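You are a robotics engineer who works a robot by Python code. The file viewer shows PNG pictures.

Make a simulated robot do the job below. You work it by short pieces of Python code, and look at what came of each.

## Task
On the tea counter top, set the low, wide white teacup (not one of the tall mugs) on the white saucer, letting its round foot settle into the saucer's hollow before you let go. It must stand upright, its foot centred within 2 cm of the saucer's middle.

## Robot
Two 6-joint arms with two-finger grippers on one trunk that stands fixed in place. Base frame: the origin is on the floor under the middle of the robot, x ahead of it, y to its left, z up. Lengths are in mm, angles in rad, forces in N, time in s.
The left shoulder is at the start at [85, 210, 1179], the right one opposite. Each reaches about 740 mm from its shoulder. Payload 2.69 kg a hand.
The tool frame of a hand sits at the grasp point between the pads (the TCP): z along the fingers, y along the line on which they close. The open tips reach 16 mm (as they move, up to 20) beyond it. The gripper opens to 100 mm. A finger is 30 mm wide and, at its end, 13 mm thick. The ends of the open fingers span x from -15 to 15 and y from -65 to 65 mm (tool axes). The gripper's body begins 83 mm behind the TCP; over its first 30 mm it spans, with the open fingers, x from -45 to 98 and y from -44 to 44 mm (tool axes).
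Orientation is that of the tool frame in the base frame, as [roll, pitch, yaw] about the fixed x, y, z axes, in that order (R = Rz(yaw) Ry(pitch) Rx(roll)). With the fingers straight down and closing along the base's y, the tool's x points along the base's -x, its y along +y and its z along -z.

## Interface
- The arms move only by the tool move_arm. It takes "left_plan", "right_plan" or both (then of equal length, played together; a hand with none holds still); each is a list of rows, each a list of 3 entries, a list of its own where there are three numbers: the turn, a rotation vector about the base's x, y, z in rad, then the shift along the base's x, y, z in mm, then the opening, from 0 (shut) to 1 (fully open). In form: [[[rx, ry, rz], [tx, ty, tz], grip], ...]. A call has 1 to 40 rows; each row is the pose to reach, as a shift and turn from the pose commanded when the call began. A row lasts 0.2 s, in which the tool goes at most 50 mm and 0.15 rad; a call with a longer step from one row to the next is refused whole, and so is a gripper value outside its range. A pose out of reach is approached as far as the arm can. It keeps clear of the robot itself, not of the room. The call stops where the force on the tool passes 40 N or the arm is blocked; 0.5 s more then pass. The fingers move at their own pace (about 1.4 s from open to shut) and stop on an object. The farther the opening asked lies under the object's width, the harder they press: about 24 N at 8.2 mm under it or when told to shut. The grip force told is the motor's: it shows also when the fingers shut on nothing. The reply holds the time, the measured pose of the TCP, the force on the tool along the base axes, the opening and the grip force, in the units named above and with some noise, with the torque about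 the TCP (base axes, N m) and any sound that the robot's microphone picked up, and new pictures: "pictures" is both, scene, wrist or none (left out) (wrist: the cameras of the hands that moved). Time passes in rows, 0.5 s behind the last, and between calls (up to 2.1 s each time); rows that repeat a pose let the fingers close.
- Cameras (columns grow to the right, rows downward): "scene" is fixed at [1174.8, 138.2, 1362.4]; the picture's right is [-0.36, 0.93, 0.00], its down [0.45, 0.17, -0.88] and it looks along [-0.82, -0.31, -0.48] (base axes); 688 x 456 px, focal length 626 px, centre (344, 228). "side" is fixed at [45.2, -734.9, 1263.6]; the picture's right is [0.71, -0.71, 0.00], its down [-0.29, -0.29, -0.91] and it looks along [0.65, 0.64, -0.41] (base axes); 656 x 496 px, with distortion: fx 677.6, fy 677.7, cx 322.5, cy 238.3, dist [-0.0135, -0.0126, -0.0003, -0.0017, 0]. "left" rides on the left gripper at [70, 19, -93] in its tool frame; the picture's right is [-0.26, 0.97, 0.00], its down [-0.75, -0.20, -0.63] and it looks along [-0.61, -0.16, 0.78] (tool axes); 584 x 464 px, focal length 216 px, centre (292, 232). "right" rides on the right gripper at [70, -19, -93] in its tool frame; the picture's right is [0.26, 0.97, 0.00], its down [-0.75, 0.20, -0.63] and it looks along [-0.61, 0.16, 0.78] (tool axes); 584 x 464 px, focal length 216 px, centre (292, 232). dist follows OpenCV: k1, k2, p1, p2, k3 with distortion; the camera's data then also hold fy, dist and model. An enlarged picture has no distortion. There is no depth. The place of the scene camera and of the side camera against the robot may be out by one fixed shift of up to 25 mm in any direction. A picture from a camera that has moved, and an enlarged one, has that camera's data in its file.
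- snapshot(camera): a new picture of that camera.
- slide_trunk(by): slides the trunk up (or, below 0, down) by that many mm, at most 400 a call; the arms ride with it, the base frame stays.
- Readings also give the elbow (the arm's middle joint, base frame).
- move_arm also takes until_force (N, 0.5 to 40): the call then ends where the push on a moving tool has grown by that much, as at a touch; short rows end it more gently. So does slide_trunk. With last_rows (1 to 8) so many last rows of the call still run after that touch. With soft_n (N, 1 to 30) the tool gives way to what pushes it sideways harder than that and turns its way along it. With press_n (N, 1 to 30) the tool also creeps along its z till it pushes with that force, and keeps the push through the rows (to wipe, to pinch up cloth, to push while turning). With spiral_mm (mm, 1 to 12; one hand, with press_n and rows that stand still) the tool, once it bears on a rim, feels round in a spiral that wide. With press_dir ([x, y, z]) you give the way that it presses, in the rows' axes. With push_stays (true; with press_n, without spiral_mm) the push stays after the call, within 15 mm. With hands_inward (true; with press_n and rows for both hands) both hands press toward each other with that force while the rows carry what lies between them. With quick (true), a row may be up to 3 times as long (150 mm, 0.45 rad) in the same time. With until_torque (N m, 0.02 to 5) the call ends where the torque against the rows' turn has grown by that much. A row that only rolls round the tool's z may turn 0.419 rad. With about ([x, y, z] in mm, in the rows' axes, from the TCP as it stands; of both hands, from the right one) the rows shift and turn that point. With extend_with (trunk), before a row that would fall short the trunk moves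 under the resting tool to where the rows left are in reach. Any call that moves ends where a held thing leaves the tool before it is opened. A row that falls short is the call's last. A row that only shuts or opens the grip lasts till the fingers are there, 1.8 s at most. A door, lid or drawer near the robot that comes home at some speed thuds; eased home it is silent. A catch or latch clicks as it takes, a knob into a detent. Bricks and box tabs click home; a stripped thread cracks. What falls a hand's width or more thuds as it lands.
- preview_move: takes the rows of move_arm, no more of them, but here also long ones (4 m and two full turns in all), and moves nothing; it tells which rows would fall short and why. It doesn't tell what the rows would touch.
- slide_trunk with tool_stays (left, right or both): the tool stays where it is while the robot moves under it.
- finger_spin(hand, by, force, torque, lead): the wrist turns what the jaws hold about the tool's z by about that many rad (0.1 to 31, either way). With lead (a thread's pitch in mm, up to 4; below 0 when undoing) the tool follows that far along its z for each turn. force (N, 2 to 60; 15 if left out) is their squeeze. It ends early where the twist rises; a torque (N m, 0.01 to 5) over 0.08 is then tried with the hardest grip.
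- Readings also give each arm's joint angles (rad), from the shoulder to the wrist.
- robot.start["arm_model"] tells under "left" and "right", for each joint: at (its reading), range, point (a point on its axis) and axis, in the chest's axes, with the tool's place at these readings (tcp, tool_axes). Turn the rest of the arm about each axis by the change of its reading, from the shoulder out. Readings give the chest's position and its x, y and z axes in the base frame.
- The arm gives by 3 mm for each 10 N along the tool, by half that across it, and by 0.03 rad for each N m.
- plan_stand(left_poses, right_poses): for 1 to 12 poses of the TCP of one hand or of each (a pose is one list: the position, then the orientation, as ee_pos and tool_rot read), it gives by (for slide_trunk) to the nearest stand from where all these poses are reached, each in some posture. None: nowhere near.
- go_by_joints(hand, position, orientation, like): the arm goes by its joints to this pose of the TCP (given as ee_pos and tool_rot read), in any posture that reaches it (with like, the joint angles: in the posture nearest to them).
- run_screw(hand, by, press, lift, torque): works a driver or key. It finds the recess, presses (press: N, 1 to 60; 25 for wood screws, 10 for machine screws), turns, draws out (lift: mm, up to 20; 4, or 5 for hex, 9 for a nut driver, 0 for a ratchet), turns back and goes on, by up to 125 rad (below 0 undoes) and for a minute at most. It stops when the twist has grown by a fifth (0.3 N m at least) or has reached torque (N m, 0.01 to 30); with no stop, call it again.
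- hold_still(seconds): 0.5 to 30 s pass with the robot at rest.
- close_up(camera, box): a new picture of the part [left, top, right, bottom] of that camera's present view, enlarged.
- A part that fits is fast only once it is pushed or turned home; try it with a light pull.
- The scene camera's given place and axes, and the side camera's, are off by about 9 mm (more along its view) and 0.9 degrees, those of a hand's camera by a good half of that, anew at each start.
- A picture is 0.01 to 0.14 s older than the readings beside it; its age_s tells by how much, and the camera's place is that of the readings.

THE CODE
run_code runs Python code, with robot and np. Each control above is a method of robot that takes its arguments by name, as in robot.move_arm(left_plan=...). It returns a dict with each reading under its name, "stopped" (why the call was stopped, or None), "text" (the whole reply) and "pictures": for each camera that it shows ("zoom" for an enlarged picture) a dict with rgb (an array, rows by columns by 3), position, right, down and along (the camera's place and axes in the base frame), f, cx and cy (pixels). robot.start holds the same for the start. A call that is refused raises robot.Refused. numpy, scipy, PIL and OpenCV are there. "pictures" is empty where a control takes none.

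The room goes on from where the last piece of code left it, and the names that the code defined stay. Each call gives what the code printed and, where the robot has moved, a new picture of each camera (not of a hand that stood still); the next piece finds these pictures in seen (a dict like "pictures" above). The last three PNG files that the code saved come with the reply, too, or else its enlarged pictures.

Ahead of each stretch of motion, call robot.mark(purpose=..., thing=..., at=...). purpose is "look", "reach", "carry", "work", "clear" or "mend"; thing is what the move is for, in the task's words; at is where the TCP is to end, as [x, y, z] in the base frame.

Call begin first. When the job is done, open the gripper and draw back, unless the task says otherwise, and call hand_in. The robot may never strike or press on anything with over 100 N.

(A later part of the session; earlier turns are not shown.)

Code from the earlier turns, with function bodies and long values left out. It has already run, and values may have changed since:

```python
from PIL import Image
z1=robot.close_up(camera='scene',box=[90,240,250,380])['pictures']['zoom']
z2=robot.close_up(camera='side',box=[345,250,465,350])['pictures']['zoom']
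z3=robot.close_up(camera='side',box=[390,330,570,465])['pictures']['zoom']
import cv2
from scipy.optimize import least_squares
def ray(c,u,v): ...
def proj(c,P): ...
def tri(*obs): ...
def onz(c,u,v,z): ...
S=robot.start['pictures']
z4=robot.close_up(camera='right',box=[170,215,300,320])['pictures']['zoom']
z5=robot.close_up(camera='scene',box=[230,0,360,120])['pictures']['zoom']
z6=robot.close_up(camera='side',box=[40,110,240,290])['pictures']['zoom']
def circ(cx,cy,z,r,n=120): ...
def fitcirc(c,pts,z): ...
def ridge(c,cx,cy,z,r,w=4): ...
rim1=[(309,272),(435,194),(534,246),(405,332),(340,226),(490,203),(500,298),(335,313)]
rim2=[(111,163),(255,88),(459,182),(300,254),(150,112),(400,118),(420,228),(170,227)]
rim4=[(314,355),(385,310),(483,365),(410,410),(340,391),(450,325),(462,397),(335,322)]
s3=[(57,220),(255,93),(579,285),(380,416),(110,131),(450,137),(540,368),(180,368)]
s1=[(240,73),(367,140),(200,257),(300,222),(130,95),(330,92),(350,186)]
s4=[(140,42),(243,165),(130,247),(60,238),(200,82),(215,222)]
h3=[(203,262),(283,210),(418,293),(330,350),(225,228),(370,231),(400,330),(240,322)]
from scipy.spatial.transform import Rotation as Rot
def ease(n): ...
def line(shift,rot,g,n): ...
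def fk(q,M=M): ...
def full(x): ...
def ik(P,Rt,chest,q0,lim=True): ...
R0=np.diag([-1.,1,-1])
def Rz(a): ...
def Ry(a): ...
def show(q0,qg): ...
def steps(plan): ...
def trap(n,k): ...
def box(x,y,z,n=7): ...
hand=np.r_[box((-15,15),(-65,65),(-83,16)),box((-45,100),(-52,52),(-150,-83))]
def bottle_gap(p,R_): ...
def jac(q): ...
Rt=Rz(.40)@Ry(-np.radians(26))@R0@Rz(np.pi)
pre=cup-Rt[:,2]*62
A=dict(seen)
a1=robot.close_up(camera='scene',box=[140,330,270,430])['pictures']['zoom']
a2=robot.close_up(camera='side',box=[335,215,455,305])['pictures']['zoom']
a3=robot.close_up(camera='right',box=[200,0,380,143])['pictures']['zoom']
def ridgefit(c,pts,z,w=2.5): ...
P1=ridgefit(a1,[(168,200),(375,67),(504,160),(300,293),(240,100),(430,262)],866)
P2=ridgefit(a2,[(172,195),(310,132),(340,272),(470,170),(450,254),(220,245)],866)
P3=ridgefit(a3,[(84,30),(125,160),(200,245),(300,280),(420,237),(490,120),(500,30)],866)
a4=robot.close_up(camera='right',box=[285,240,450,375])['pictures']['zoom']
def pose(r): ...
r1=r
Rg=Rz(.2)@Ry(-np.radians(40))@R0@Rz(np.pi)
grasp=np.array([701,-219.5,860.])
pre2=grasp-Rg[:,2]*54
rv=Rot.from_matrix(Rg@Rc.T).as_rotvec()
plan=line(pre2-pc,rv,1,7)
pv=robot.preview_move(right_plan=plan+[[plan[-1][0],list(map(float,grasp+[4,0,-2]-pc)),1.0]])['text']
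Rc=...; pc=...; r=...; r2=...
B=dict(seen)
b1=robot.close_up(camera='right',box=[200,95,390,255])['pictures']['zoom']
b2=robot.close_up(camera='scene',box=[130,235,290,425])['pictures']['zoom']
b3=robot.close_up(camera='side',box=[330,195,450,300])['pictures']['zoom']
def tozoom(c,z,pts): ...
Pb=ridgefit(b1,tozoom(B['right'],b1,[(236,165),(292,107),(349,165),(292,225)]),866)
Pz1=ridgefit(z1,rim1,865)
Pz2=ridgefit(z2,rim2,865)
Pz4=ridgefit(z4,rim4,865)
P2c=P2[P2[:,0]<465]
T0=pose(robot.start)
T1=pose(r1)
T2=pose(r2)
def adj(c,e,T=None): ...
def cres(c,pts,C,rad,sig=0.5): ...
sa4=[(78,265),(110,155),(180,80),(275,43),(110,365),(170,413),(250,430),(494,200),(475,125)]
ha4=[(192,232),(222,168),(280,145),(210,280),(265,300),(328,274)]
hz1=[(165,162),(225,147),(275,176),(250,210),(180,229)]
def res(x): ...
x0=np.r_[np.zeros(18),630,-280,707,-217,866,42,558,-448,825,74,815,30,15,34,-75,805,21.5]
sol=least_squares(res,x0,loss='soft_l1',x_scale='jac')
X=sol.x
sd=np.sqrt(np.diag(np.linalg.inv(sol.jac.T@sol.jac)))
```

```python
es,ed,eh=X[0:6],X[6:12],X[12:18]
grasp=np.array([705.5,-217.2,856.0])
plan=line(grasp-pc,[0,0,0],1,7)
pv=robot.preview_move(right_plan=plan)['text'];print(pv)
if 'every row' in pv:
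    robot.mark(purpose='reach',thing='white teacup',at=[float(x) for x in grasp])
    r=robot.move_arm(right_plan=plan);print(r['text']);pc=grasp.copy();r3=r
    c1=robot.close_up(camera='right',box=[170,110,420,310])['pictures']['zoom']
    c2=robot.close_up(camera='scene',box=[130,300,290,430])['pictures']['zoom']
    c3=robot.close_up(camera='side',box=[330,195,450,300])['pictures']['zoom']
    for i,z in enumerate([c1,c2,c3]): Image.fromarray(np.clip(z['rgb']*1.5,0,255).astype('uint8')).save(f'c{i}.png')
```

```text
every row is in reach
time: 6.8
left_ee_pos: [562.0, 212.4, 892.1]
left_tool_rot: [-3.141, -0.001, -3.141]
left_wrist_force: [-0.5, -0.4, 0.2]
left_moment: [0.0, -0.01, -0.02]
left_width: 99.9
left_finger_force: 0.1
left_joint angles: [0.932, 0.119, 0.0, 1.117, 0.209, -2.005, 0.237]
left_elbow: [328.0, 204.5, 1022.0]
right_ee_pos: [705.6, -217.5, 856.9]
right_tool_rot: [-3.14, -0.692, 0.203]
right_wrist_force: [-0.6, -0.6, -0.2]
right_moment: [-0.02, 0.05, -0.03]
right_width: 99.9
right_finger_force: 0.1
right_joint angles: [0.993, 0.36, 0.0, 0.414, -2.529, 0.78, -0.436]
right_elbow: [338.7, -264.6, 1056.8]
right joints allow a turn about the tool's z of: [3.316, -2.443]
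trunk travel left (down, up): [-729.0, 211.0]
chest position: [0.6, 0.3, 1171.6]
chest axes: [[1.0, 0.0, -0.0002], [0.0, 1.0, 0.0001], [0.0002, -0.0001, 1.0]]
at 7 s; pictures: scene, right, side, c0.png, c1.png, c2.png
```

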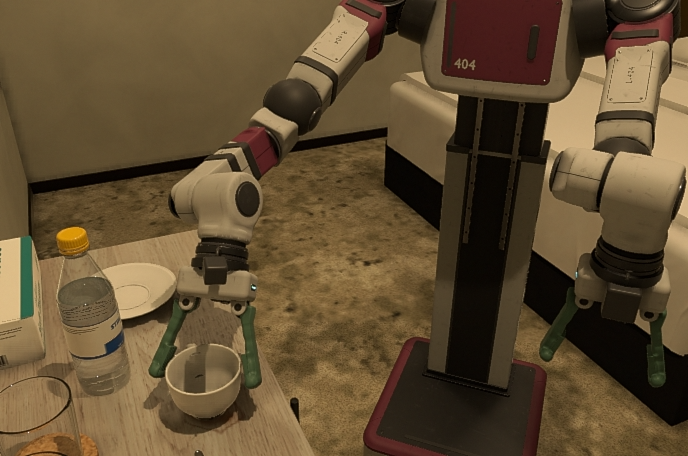

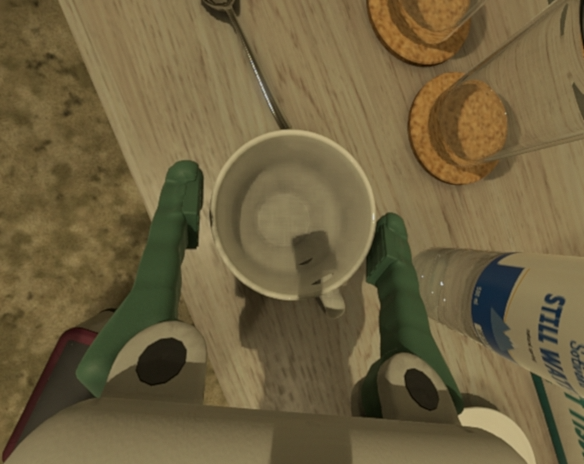

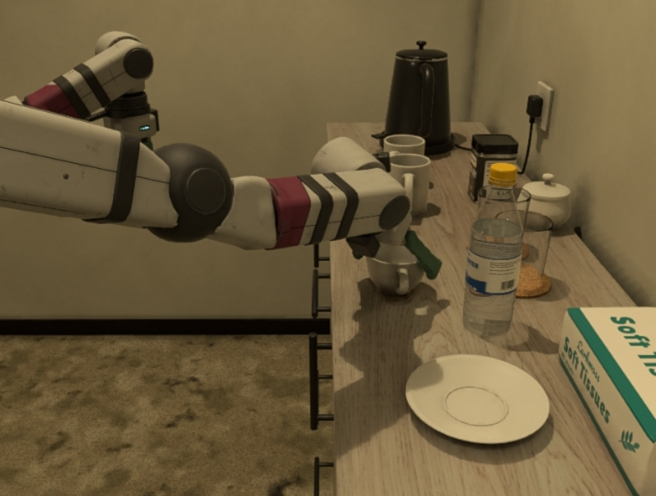

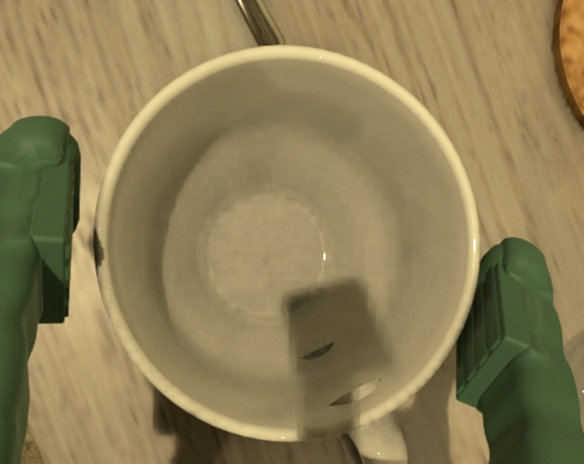

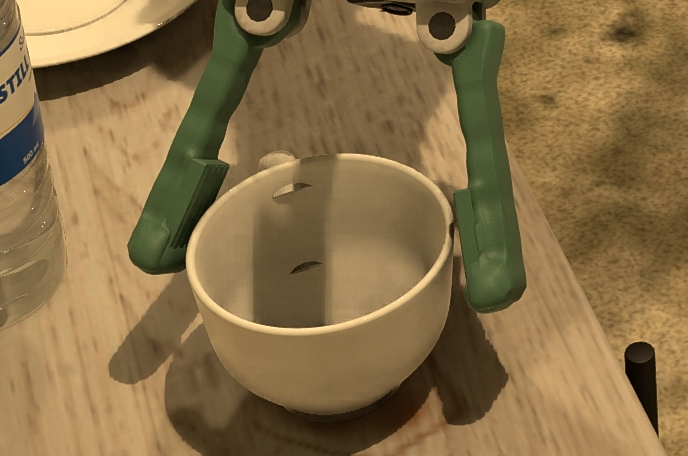

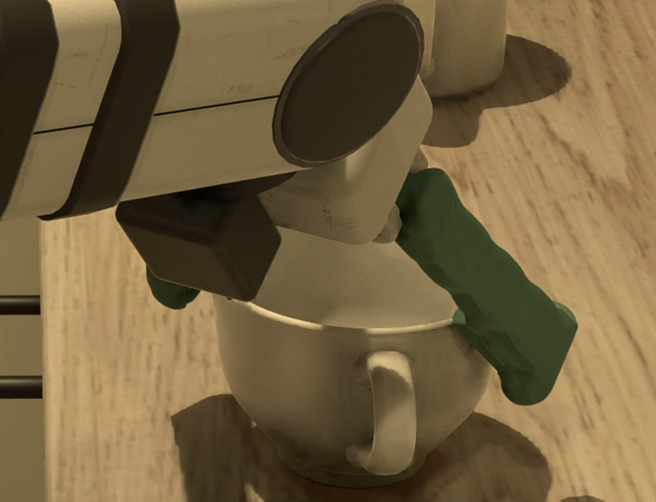

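```python
robot.mark(purpose='reach',thing='white teacup',at=[float(x) for x in grasp])
G=0.79
r=robot.move_arm(right_plan=[[[0,0,0],[0,0,0],G]]);r4=r
def brief(r): print(r['stopped'],'\n'+'\n'.join(l for l in r['text'].splitlines() if not l.startswith(('left','chest','trunk'))))
brief(r)
def cupfit(r,guess):
    T=pose(r)
    z=adj(robot.close_up(camera='right',box=[170,110,420,320])['pictures']['zoom'],eh,T)
    P=ridgefit(z,proj(z,circ(*guess,42.5,12)),guess[2],w=3)
    s=least_squares(lambda c:cres(z,P,c,42.5),guess,loss='soft_l1',f_scale=.2)
    return s.x,np.std(s.fun),z
c,s,z=cupfit(r,np.array([710.7,-216.1,861.5]));print(c,s,c-pose(r)[0])
c2=robot.close_up(camera='scene',box=[130,300,290,430])['pictures']['zoom']
for i,z in enumerate([z,c2]): Image.fromarray(np.clip(z['rgb']*1.5,0,255).astype('uint8')).save(f'd{i}.png')
```

```text
None 
time: 8.0
right_ee_pos: [705.7, -217.4, 856.7]
right_tool_rot: [-3.139, -0.7, 0.202]
right_wrist_force: [0.5, 1.3, 0.7]
right_mean force: [0.1, -0.01, 0.27]
right_moment: [0.0, -0.01, -0.02]
right_width: 90.6
right_finger_force: 23.9
right_joint angles: [0.984, 0.36, 0.0, 0.426, -2.524, 0.775, -0.438]
right_elbow: [338.2, -264.6, 1054.8]
right joints allow a turn about the tool's z of: [3.316, -2.443]
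[ 711.252 -213.659  860.129] 0.6698962009524971 [5.552 3.741 3.429]
at 8 s; pictures: scene, right, side, d0.png, d1.png
```

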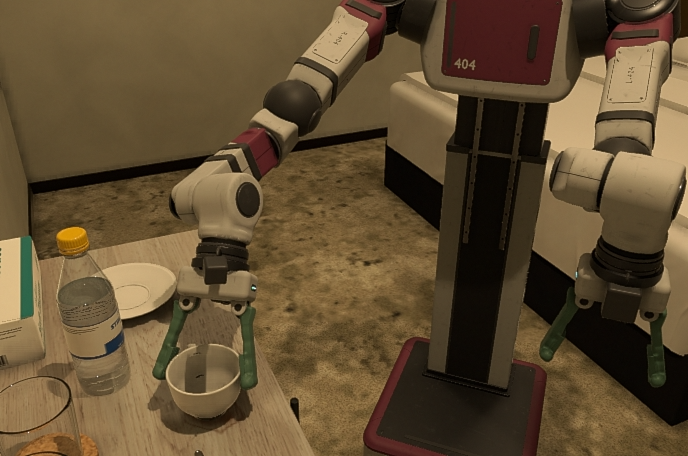

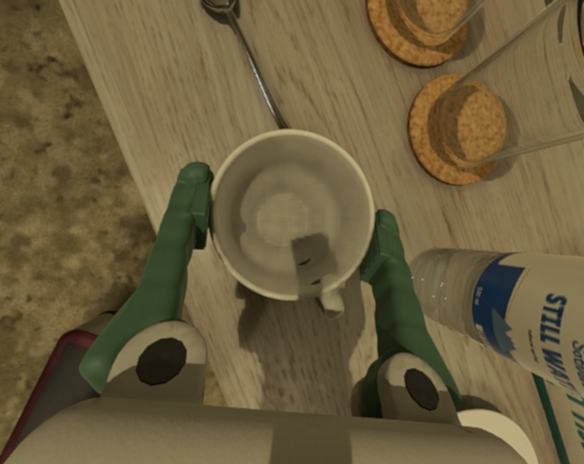

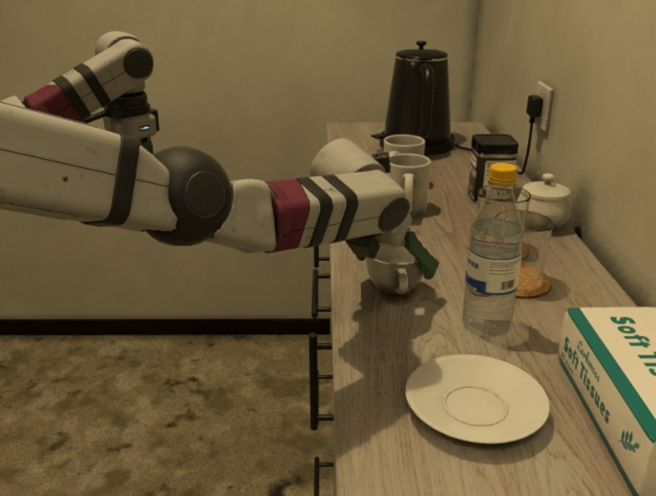

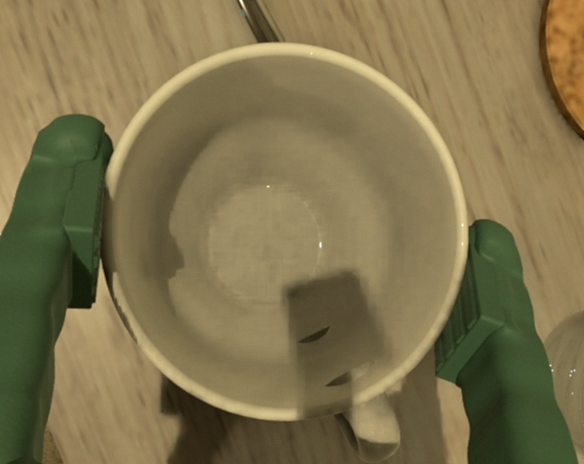

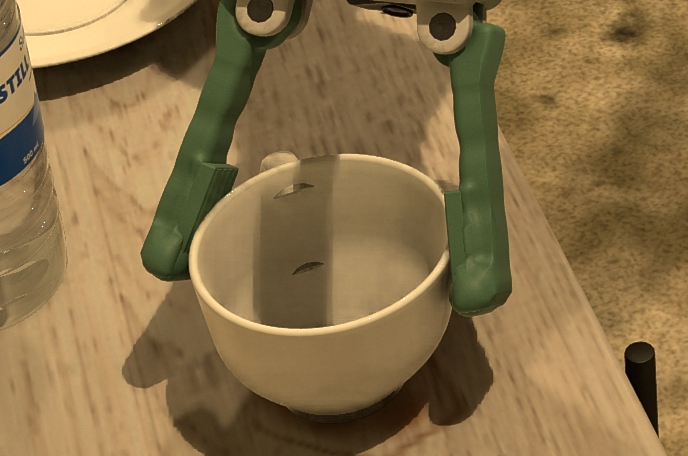

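```python
from math import comb
def bez(Cp,n,k=4):
    Cp=np.array(Cp,float);m=len(Cp)-1;t=np.linspace(0,1,500)
    P=sum(comb(m,i)*np.outer(t**i*(1-t)**(m-i),Cp[i]) for i in range(m+1))
    L=np.r_[0,np.cumsum(np.linalg.norm(np.diff(P,axis=0),axis=1))]
    s=ease(n)*L[-1]
    return np.c_[[np.interp(s,L,P[:,j]) for j in range(3)]].T
hover=np.array([558,-449.5,888.])
W=bez([pc,pc+[0,0,65],[610,-215,915],[565,-340,912],[558,-440,915],hover],20)
bc=tri((adj(S['scene'],es),72,234),(adj(S['side'],ed),503,167))[0];print('bottle',bc)
gaps=[(round(bottle_gap(w,Rc)),round(np.linalg.norm((w+[5,1,0]-bc)[:2])-45-34)) for w in W]
for w,g in zip(W,gaps): print(w.round(),g)
plan=[[[0,0,0],list(map(float,w-pc)),G] for w in W]
pv=robot.preview_move(right_plan=plan)['text'];print(pv,steps(plan)[1].max())
if 'every row' in pv and np.min(gaps)>30:
    robot.mark(purpose='carry',thing='white teacup',at=[558,-449.5,862])
    r=robot.move_arm(right_plan=plan);brief(r);r5=r;pc=hover.copy()
    e1=robot.close_up(camera='right',box=[170,110,420,320])['pictures']['zoom']
    e2=robot.close_up(camera='scene',box=[60,205,210,325])['pictures']['zoom']
    e3=robot.close_up(camera='side',box=[380,270,590,450])['pictures']['zoom']
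    for i,z in enumerate([e1,e2,e3]): Image.fromarray(np.clip(z['rgb']*1.4,0,255).astype('uint8')).save(f'e{i}.png')
```

```text
bottle [ 717.898 -361.762 1015.322]
[ 705. -217.  858.] (46, 67)
[ 705. -217.  864.] (46, 67)
[ 702. -217.  873.] (46, 67)
[ 695. -219.  885.] (46, 66)
[ 683. -222.  895.] (45, 65)
[ 667. -230.  903.] (41, 61)
[ 649. -242.  908.] (34, 57)
[ 632. -259.  910.] (29, 53)
[ 617. -278.  912.] (31, 49)
[ 603. -299.  912.] (39, 48)
[ 591. -322.  912.] (53, 50)
[ 581. -345.  911.] (67, 54)
[ 574. -367.  910.] (79, 60)
[ 568. -388.  908.] (89, 68)
[ 564. -407.  906.] (97, 77)
[ 561. -423.  903.] (103, 85)
[ 559. -436.  899.] (107, 91)
[ 558. -445.  894.] (109, 96)
[ 558. -449.  890.] (110, 98)
[ 558. -450.  888.] (111, 99)
every row is in reach 25.56823952523986
at 8 s; pictures: scene, side
```

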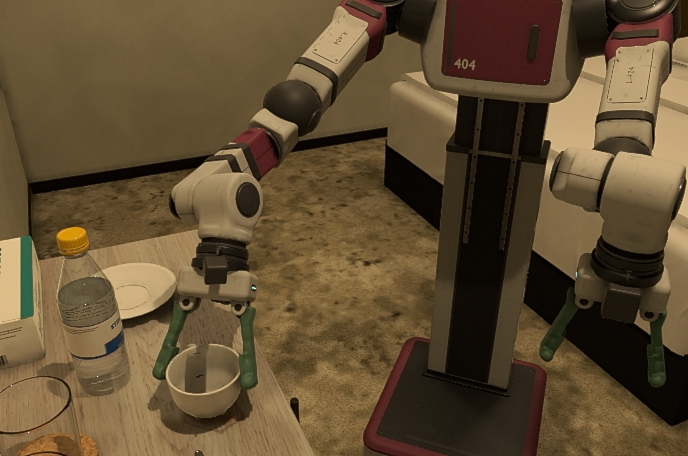

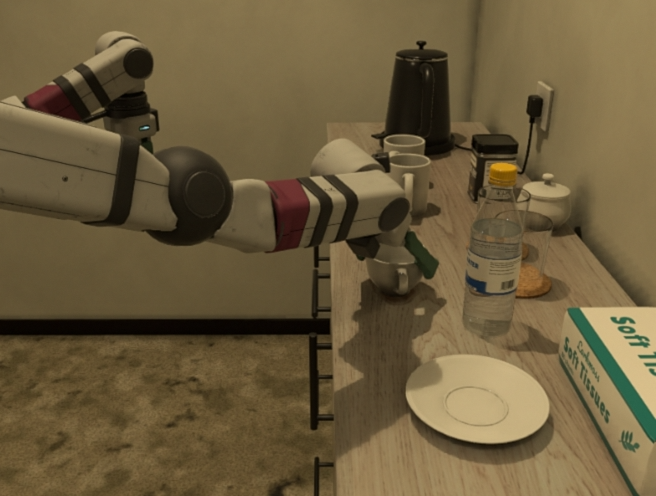

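```python
hA=adj(A['right'],eh,T1)
ta=tri((hA,517,230),(adj(A['side'],ed),568,308));print(ta)
bx=[onz(hA,453,218,800),onz(hA,447,368,800),ta[0],onz(hA,494,417,ta[0][2])];print(np.array(bx))
dl=(bx[3]-bx[2])[:2];dl/=np.linalg.norm(dl);nl=np.array([dl[1],-dl[0]])
print('hand-box gap',(((np.array([558,-449.5,862])+hand@Rc.T)[:,:2]-bx[2][:2])@nl).min(), ((np.array([563,-448])-bx[2][:2])@nl))
W=bez([pc,pc+[0,0,65],[598,-212,915],[560,-340,912],[558,-440,915],hover],20)
print(min(bottle_gap(w,Rc) for w in W))
```

```text
(array([ 713.707, -466.275,  869.585]), [np.float64(0.8679457753111574), np.float64(0.8679457753113377)])
[[ 712.434 -467.714  800.   ]
 [ 556.343 -630.805  800.   ]
 [ 713.707 -466.275  869.585]
 [ 557.61  -626.167  869.585]]
hand-box gap 57.14395957705338 120.60439309883756
33.7227945501251
at 8 s; pictures: none, as the robot has not moved
```

```python
plan=[[[0,0,0],list(map(float,w-pc)),G] for w in W]
pv=robot.preview_move(right_plan=plan)['text'];print(pv)
if 'every row' in pv:
    robot.mark(purpose='carry',thing='white teacup',at=[558,-449.5,862])
    r=robot.move_arm(right_plan=plan);brief(r);r5=r;pc=hover.copy()
    e1=robot.close_up(camera='right',box=[170,110,420,320])['pictures']['zoom']
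    e2=robot.close_up(camera='scene',box=[60,205,210,325])['pictures']['zoom']
    e3=robot.close_up(camera='side',box=[380,270,590,450])['pictures']['zoom']
    for i,z in enumerate([e1,e2,e3]): Image.fromarray(np.clip(z['rgb']*1.4,0,255).astype('uint8')).save(f'e{i}.png')
```

```text
every row is in reach
None 
time: 12.3
right_ee_pos: [557.9, -449.7, 887.2]
right_tool_rot: [3.138, -0.706, 0.2]
right_wrist_force: [0.3, 0.0, -2.1]
right_moment: [0.02, -0.01, 0.02]
right_width: 90.6
right_finger_force: 23.9
right_joint angles: [0.403, 0.934, 0.0, 1.031, -1.904, 1.014, -0.607]
right_elbow: [195.3, -433.7, 1030.5]
right joints allow a turn about the tool's z of: [3.491, -2.269]
at 12 s; pictures: scene, right, side, e0.png, e1.png, e2.png
```

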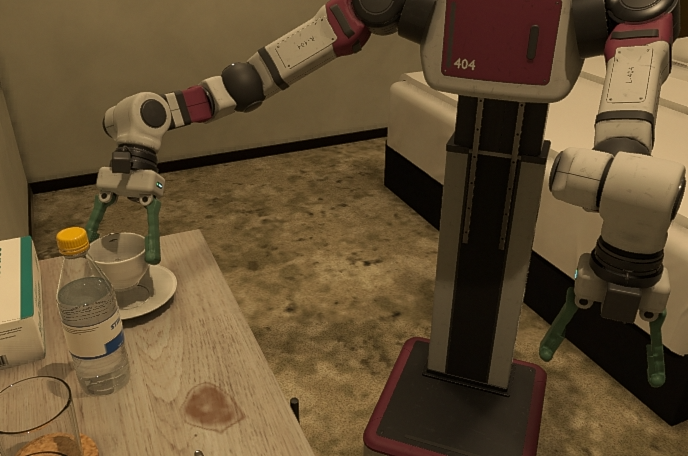

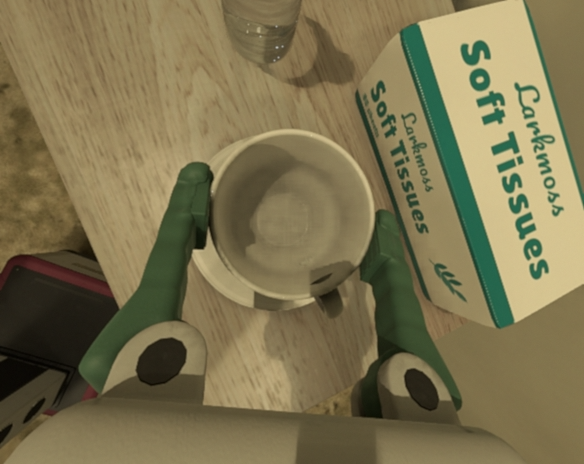

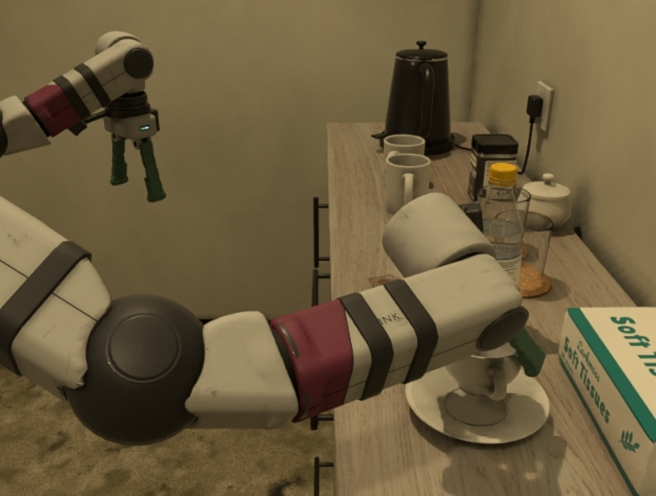

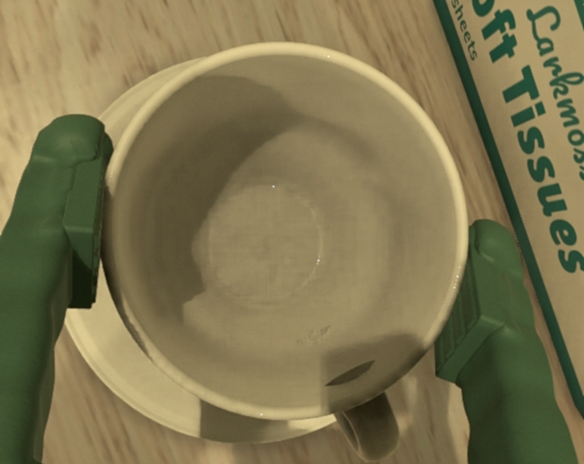

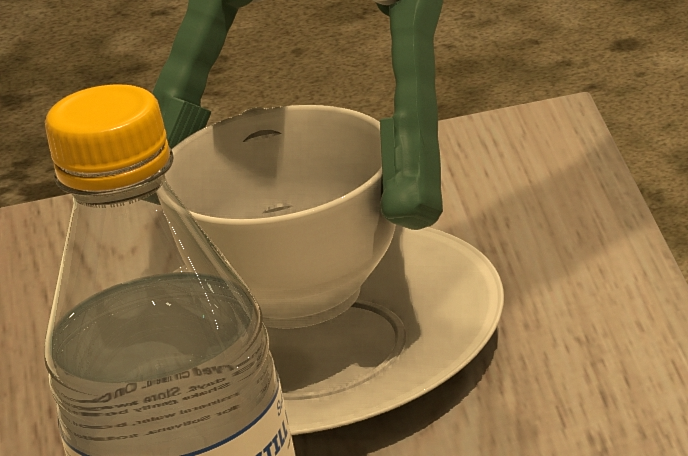

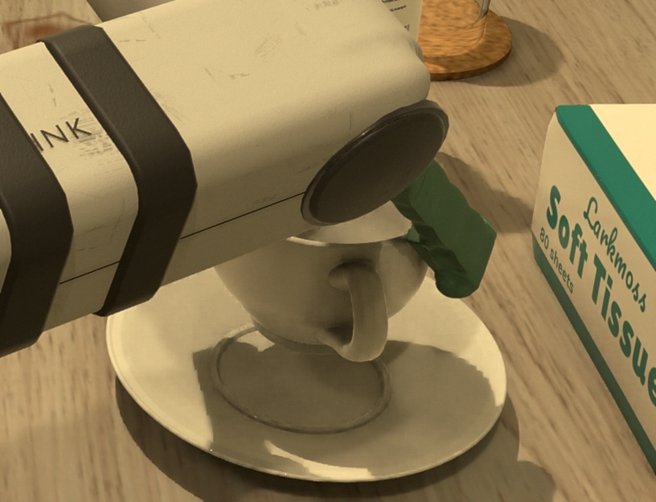

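```python
T4=pose(r4);T5=pose(r5)
def carry(P): return T5[0]+(np.array(P)-T4[0])@T4[1]@T5[1].T
foot=carry([710.7,-215.3,799.4]);print('foot',foot)
def over(z,c,cs,fn):
    im=np.clip(z['rgb']*1.5,0,255).astype('uint8').copy()
    for P,col in cs:
        for u,v in proj(c,P): cv2.circle(im,(int(round(u)),int(round(v))),1,col,-1)
    Image.fromarray(im).save(fn)
cs=[(carry(circ(710.7,-215.3,799.4,21.7,30)),(255,0,0)),(carry(circ(710.7,-215.3,861.5,42.5,40)),(255,0,255)),(circ(563.3,-448,805.1,31.7,36),(0,0,255)),(circ(563.3,-448,819.2,75.1,60),(0,255,255))]
over(e1,adj(e1,eh,T5),cs,'o0.png');over(e2,adj(e2,es),cs,'o1.png');over(e3,adj(e3,ed),cs,'o2.png')
```

```text
foot [ 563.303 -447.827  829.929]
at 12 s; pictures: o0.png, o1.png, o2.png
```

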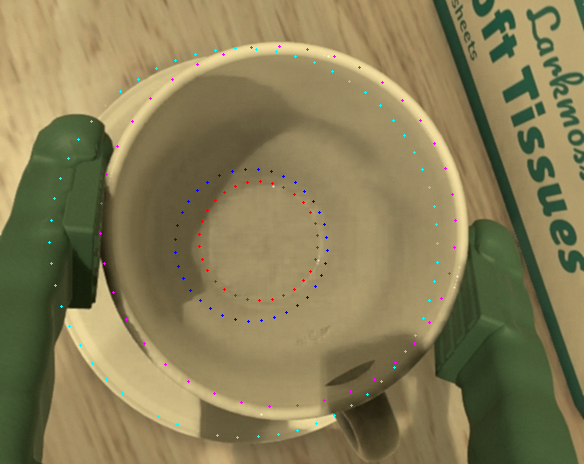

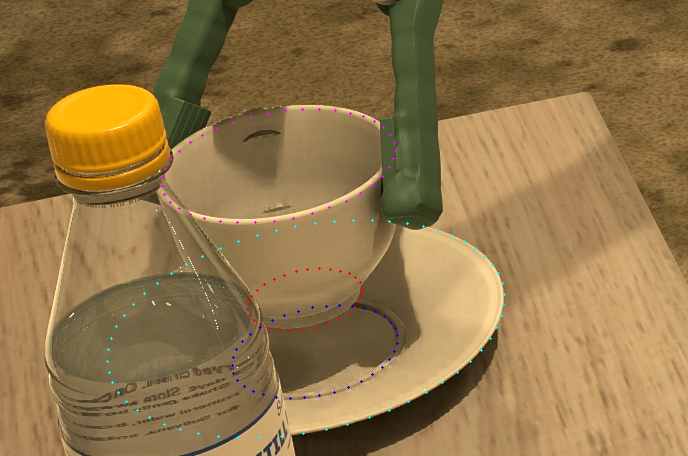

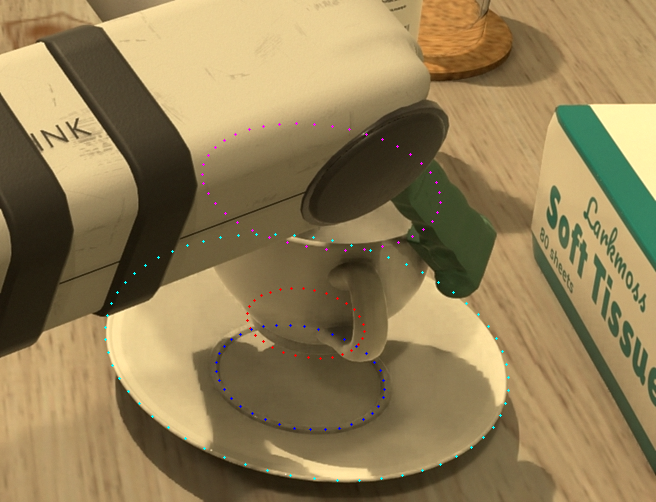

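```python
robot.mark(purpose='carry',thing='white teacup',at=[558,-449.5,862])
dz=[4,9,14,18,21,23,24.5,25.7,26.9,28,29,30,31]
r=robot.move_arm(right_plan=[[[0,0,0],[0,0,-float(d)],G] for d in dz],until_force=3.0);brief(r);r6=r
f1=robot.close_up(camera='right',box=[160,100,420,330])['pictures']['zoom']
f2=robot.close_up(camera='scene',box=[70,225,200,325])['pictures']['zoom']
f3=robot.close_up(camera='side',box=[395,325,565,455])['pictures']['zoom']
for i,z in enumerate([f1,f2,f3]): Image.fromarray(np.clip(z['rgb']*1.5,0,255).astype('uint8')).save(f'f{i}.png')
```

```text
stopped in row 11 (right hand): the force on the tool changed by as much as was asked; the commanded pose now lies on the row's line, as far along as the tool got 
time: 15.0
right_ee_pos: [558.5, -450.4, 861.3]
right_tool_rot: [3.138, -0.704, 0.2]
right_wrist_force: [0.6, -0.4, -2.2]
right_moment: [-0.01, 0.0, 0.0]
right_width: 90.6
right_finger_force: 24.1
right_joint angles: [0.398, 0.887, 0.0, 0.969, -1.908, 0.965, -0.672]
right_elbow: [191.2, -429.2, 1018.9]
right joints allow a turn about the tool's z of: [3.665, -2.269]
stopped in row 11 (right hand): the force on the tool changed by as much as was asked; the commanded pose now lies on the row's line, as far along as the tool got
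at 15 s; pictures: scene, right, side, f0.png, f1.png, f2.png
```

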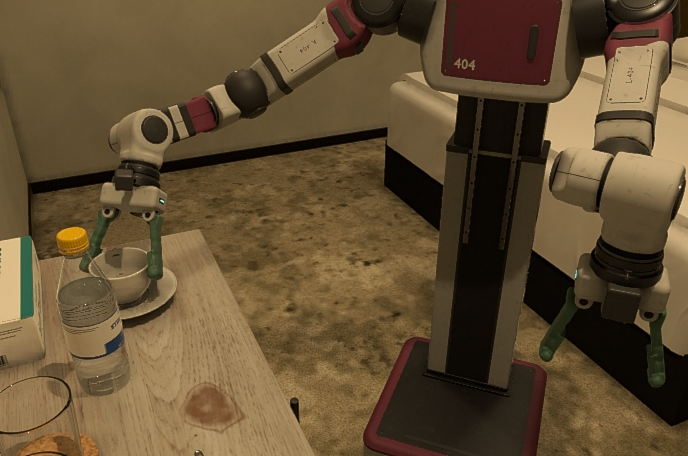

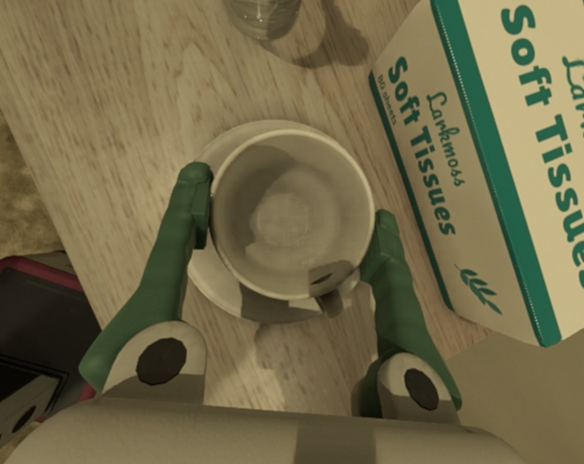

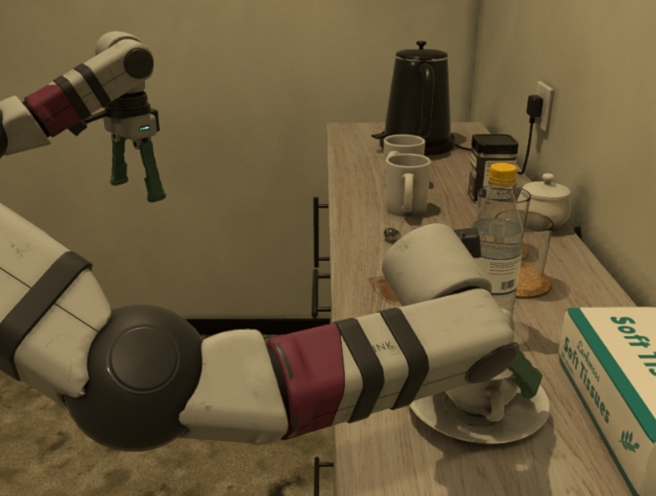

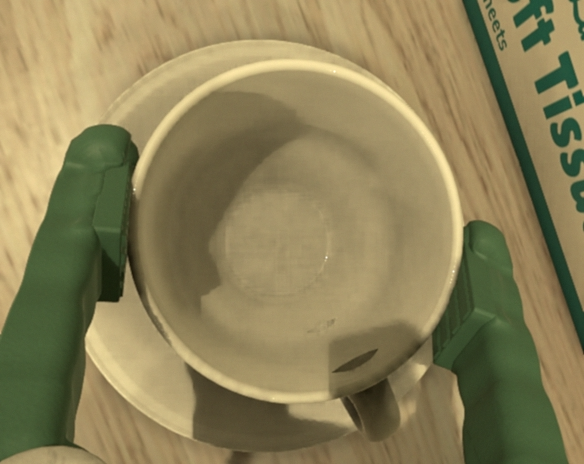

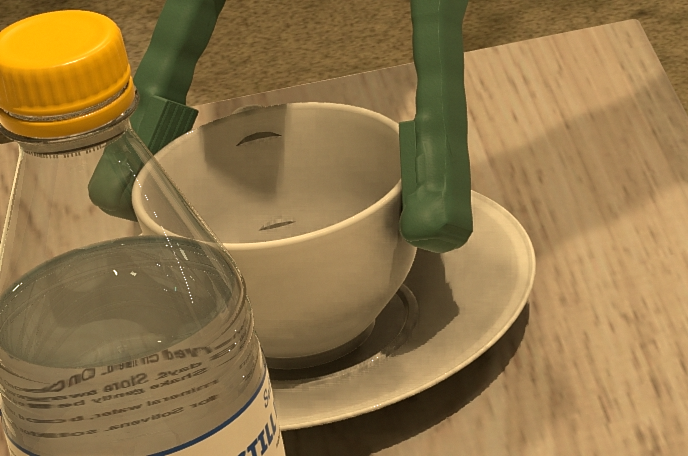

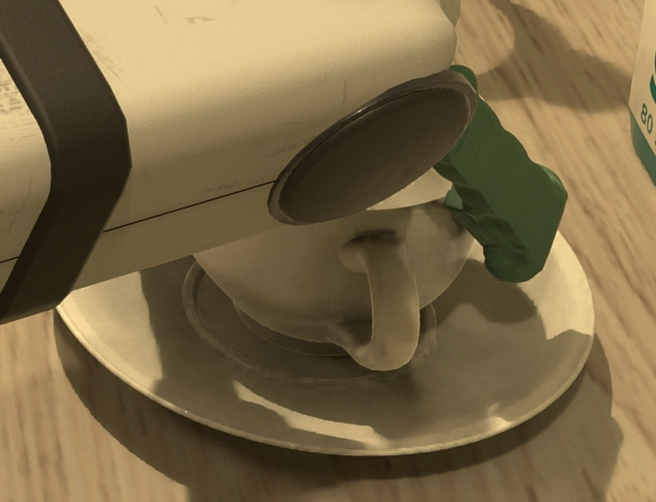

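```python
robot.mark(purpose='carry',thing='white teacup',at=[558.5,-450.4,860.5])
r=robot.move_arm(right_plan=[[[0,0,0],[0,0,-d],G] for d in (0.9,0.9,0.9)]);brief(r);r7=r
```

```text
None 
time: 15.6
right_ee_pos: [558.7, -448.7, 862.5]
right_tool_rot: [3.138, -0.706, 0.2]
right_wrist_force: [-0.1, 0.6, -0.1]
right_mean force: [0.4, -0.15, 0.01]
right_moment: [0.07, 0.02, -0.03]
right_width: 90.6
right_finger_force: 23.8
right_joint angles: [0.396, 0.887, 0.0, 0.967, -1.902, 0.963, -0.675]
right_elbow: [193.7, -422.3, 1019.7]
right joints allow a turn about the tool's z of: [3.665, -2.269]
at 16 s; pictures: scene, side
```

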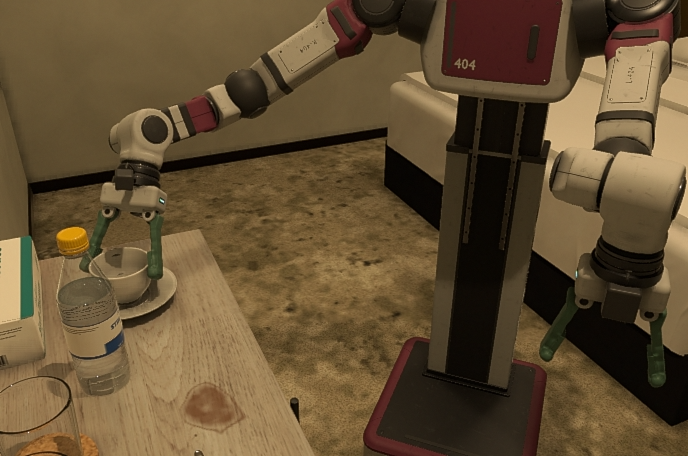

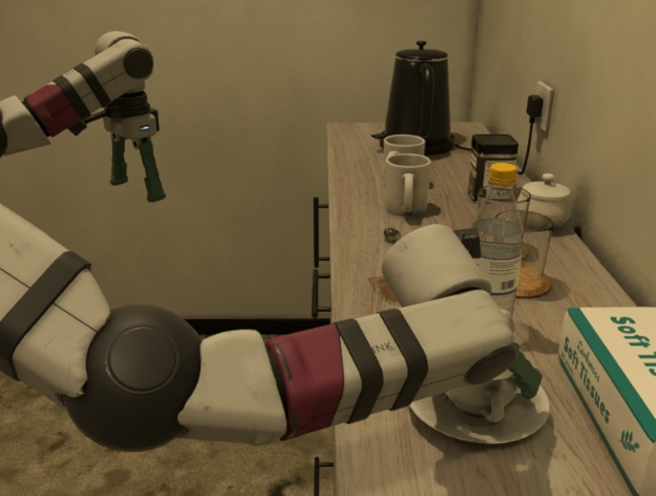

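```python
back=np.array([-70,-14,125.])
plan=[[[0,0,0],[0,0,0],1.0]]+line(back,[0,0,0],1,9)
pv=robot.preview_move(right_plan=plan)['text'];print(pv)
if 'every row' in pv:
    robot.mark(purpose='clear',thing='white teacup',at=[float(x) for x in pose(r7)[0]+back])
    r=robot.move_arm(right_plan=plan);brief(r);r8=r
    g1=robot.close_up(camera='right',box=[210,70,370,220])['pictures']['zoom']
    g2=robot.close_up(camera='scene',box=[70,225,200,325])['pictures']['zoom']
    g3=robot.close_up(camera='side',box=[395,310,565,455])['pictures']['zoom']
    for i,z in enumerate([g1,g2,g3]): Image.fromarray(np.clip(z['rgb']*1.5,0,255).astype('uint8')).save(f'g{i}.png')
```

```text
every row is in reach
None 
time: 18.4
right_ee_pos: [488.8, -462.5, 986.1]
right_tool_rot: [3.136, -0.696, 0.2]
right_wrist_force: [0.2, 0.2, 0.8]
right_moment: [0.01, 0.01, 0.0]
right_width: 100.2
right_finger_force: 0.0
right_joint angles: [0.164, 1.333, 0.0, 1.403, -1.599, 1.028, -0.365]
right_elbow: [121.6, -491.0, 1112.1]
right joints allow a turn about the tool's z of: [3.316, -2.618]
at 18 s; pictures: scene, right, side, g0.png, g1.png, g2.png
```

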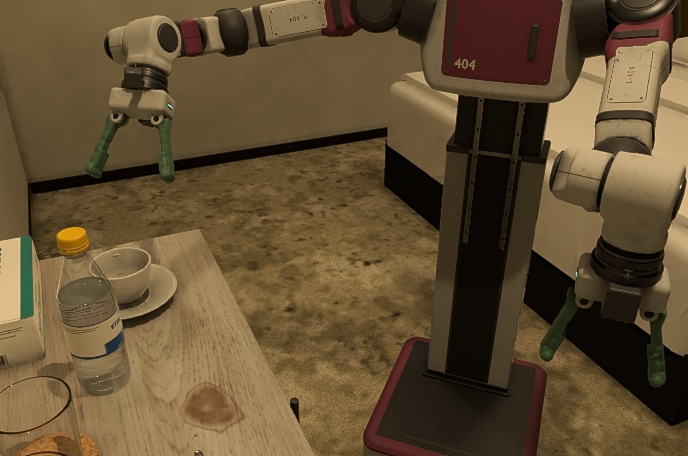

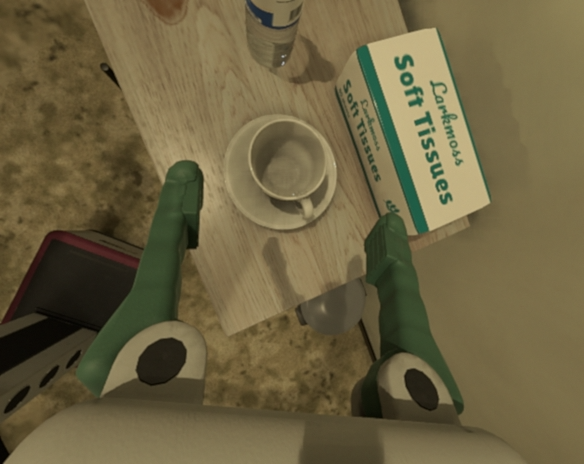

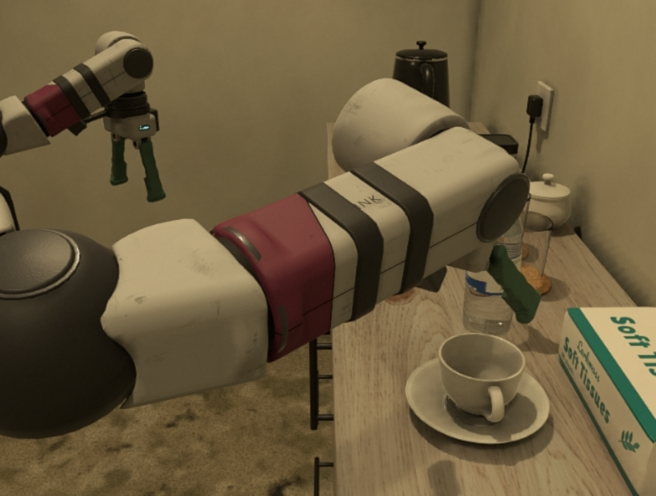

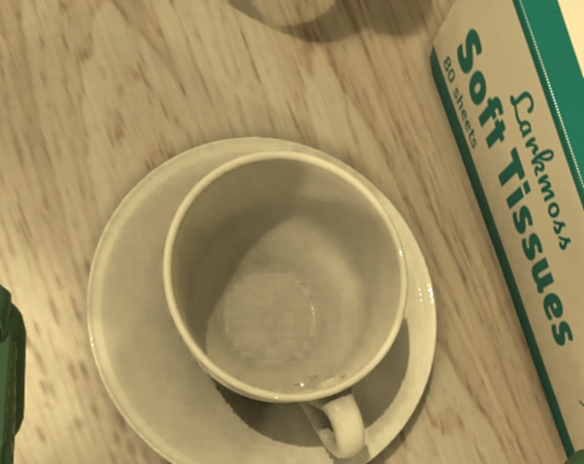

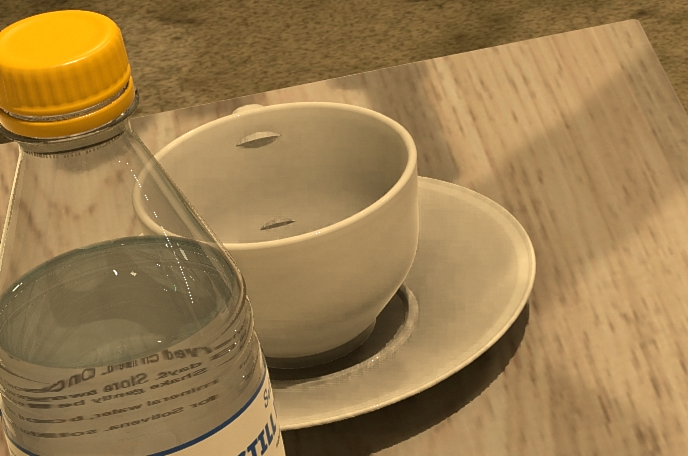

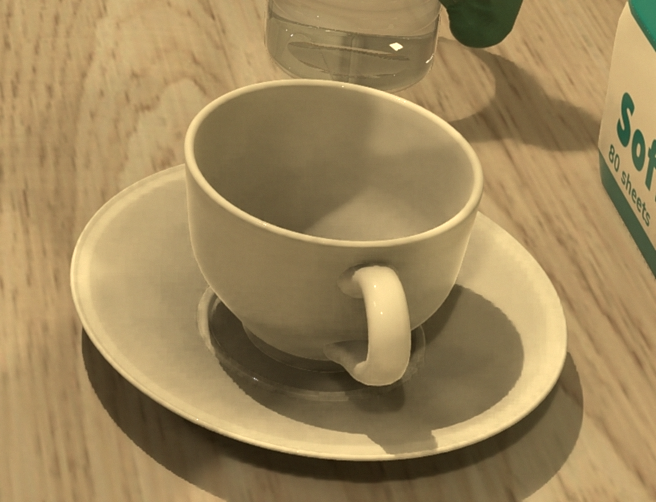

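```python
T8=pose(r8)
for nm,c,rim,sau in [('side',adj(g3,ed),[(189,150),(300,83),(480,180),(360,243),(230,208),(420,110)],[(71,265),(130,185),(567,335),(380,461),(180,412),(520,421)]),
                     ('hand',adj(g1,eh,T8),[(167,270),(280,155),(406,280),(290,398)],[(87,310),(250,137),(437,310),(130,427),(400,430)])]:
    a,sa=fitcirc(c,ridgefit(c,rim,867),867);b,sb=fitcirc(c,sau,819.2)
    print(nm,a,round(sa,2),b,'offset',np.linalg.norm(a[:2]-b[:2]).round(1))
```

```text
side [ 565.305 -447.272   42.648] 0.16 [ 562.922 -448.329   74.872] offset 2.6
hand [ 564.312 -447.428   42.582] 0.57 [ 562.665 -447.511   74.675] offset 1.6
at 18 s; pictures: none, as the robot has not moved
```

Request:
hand_in()

```text
Handed in.
```

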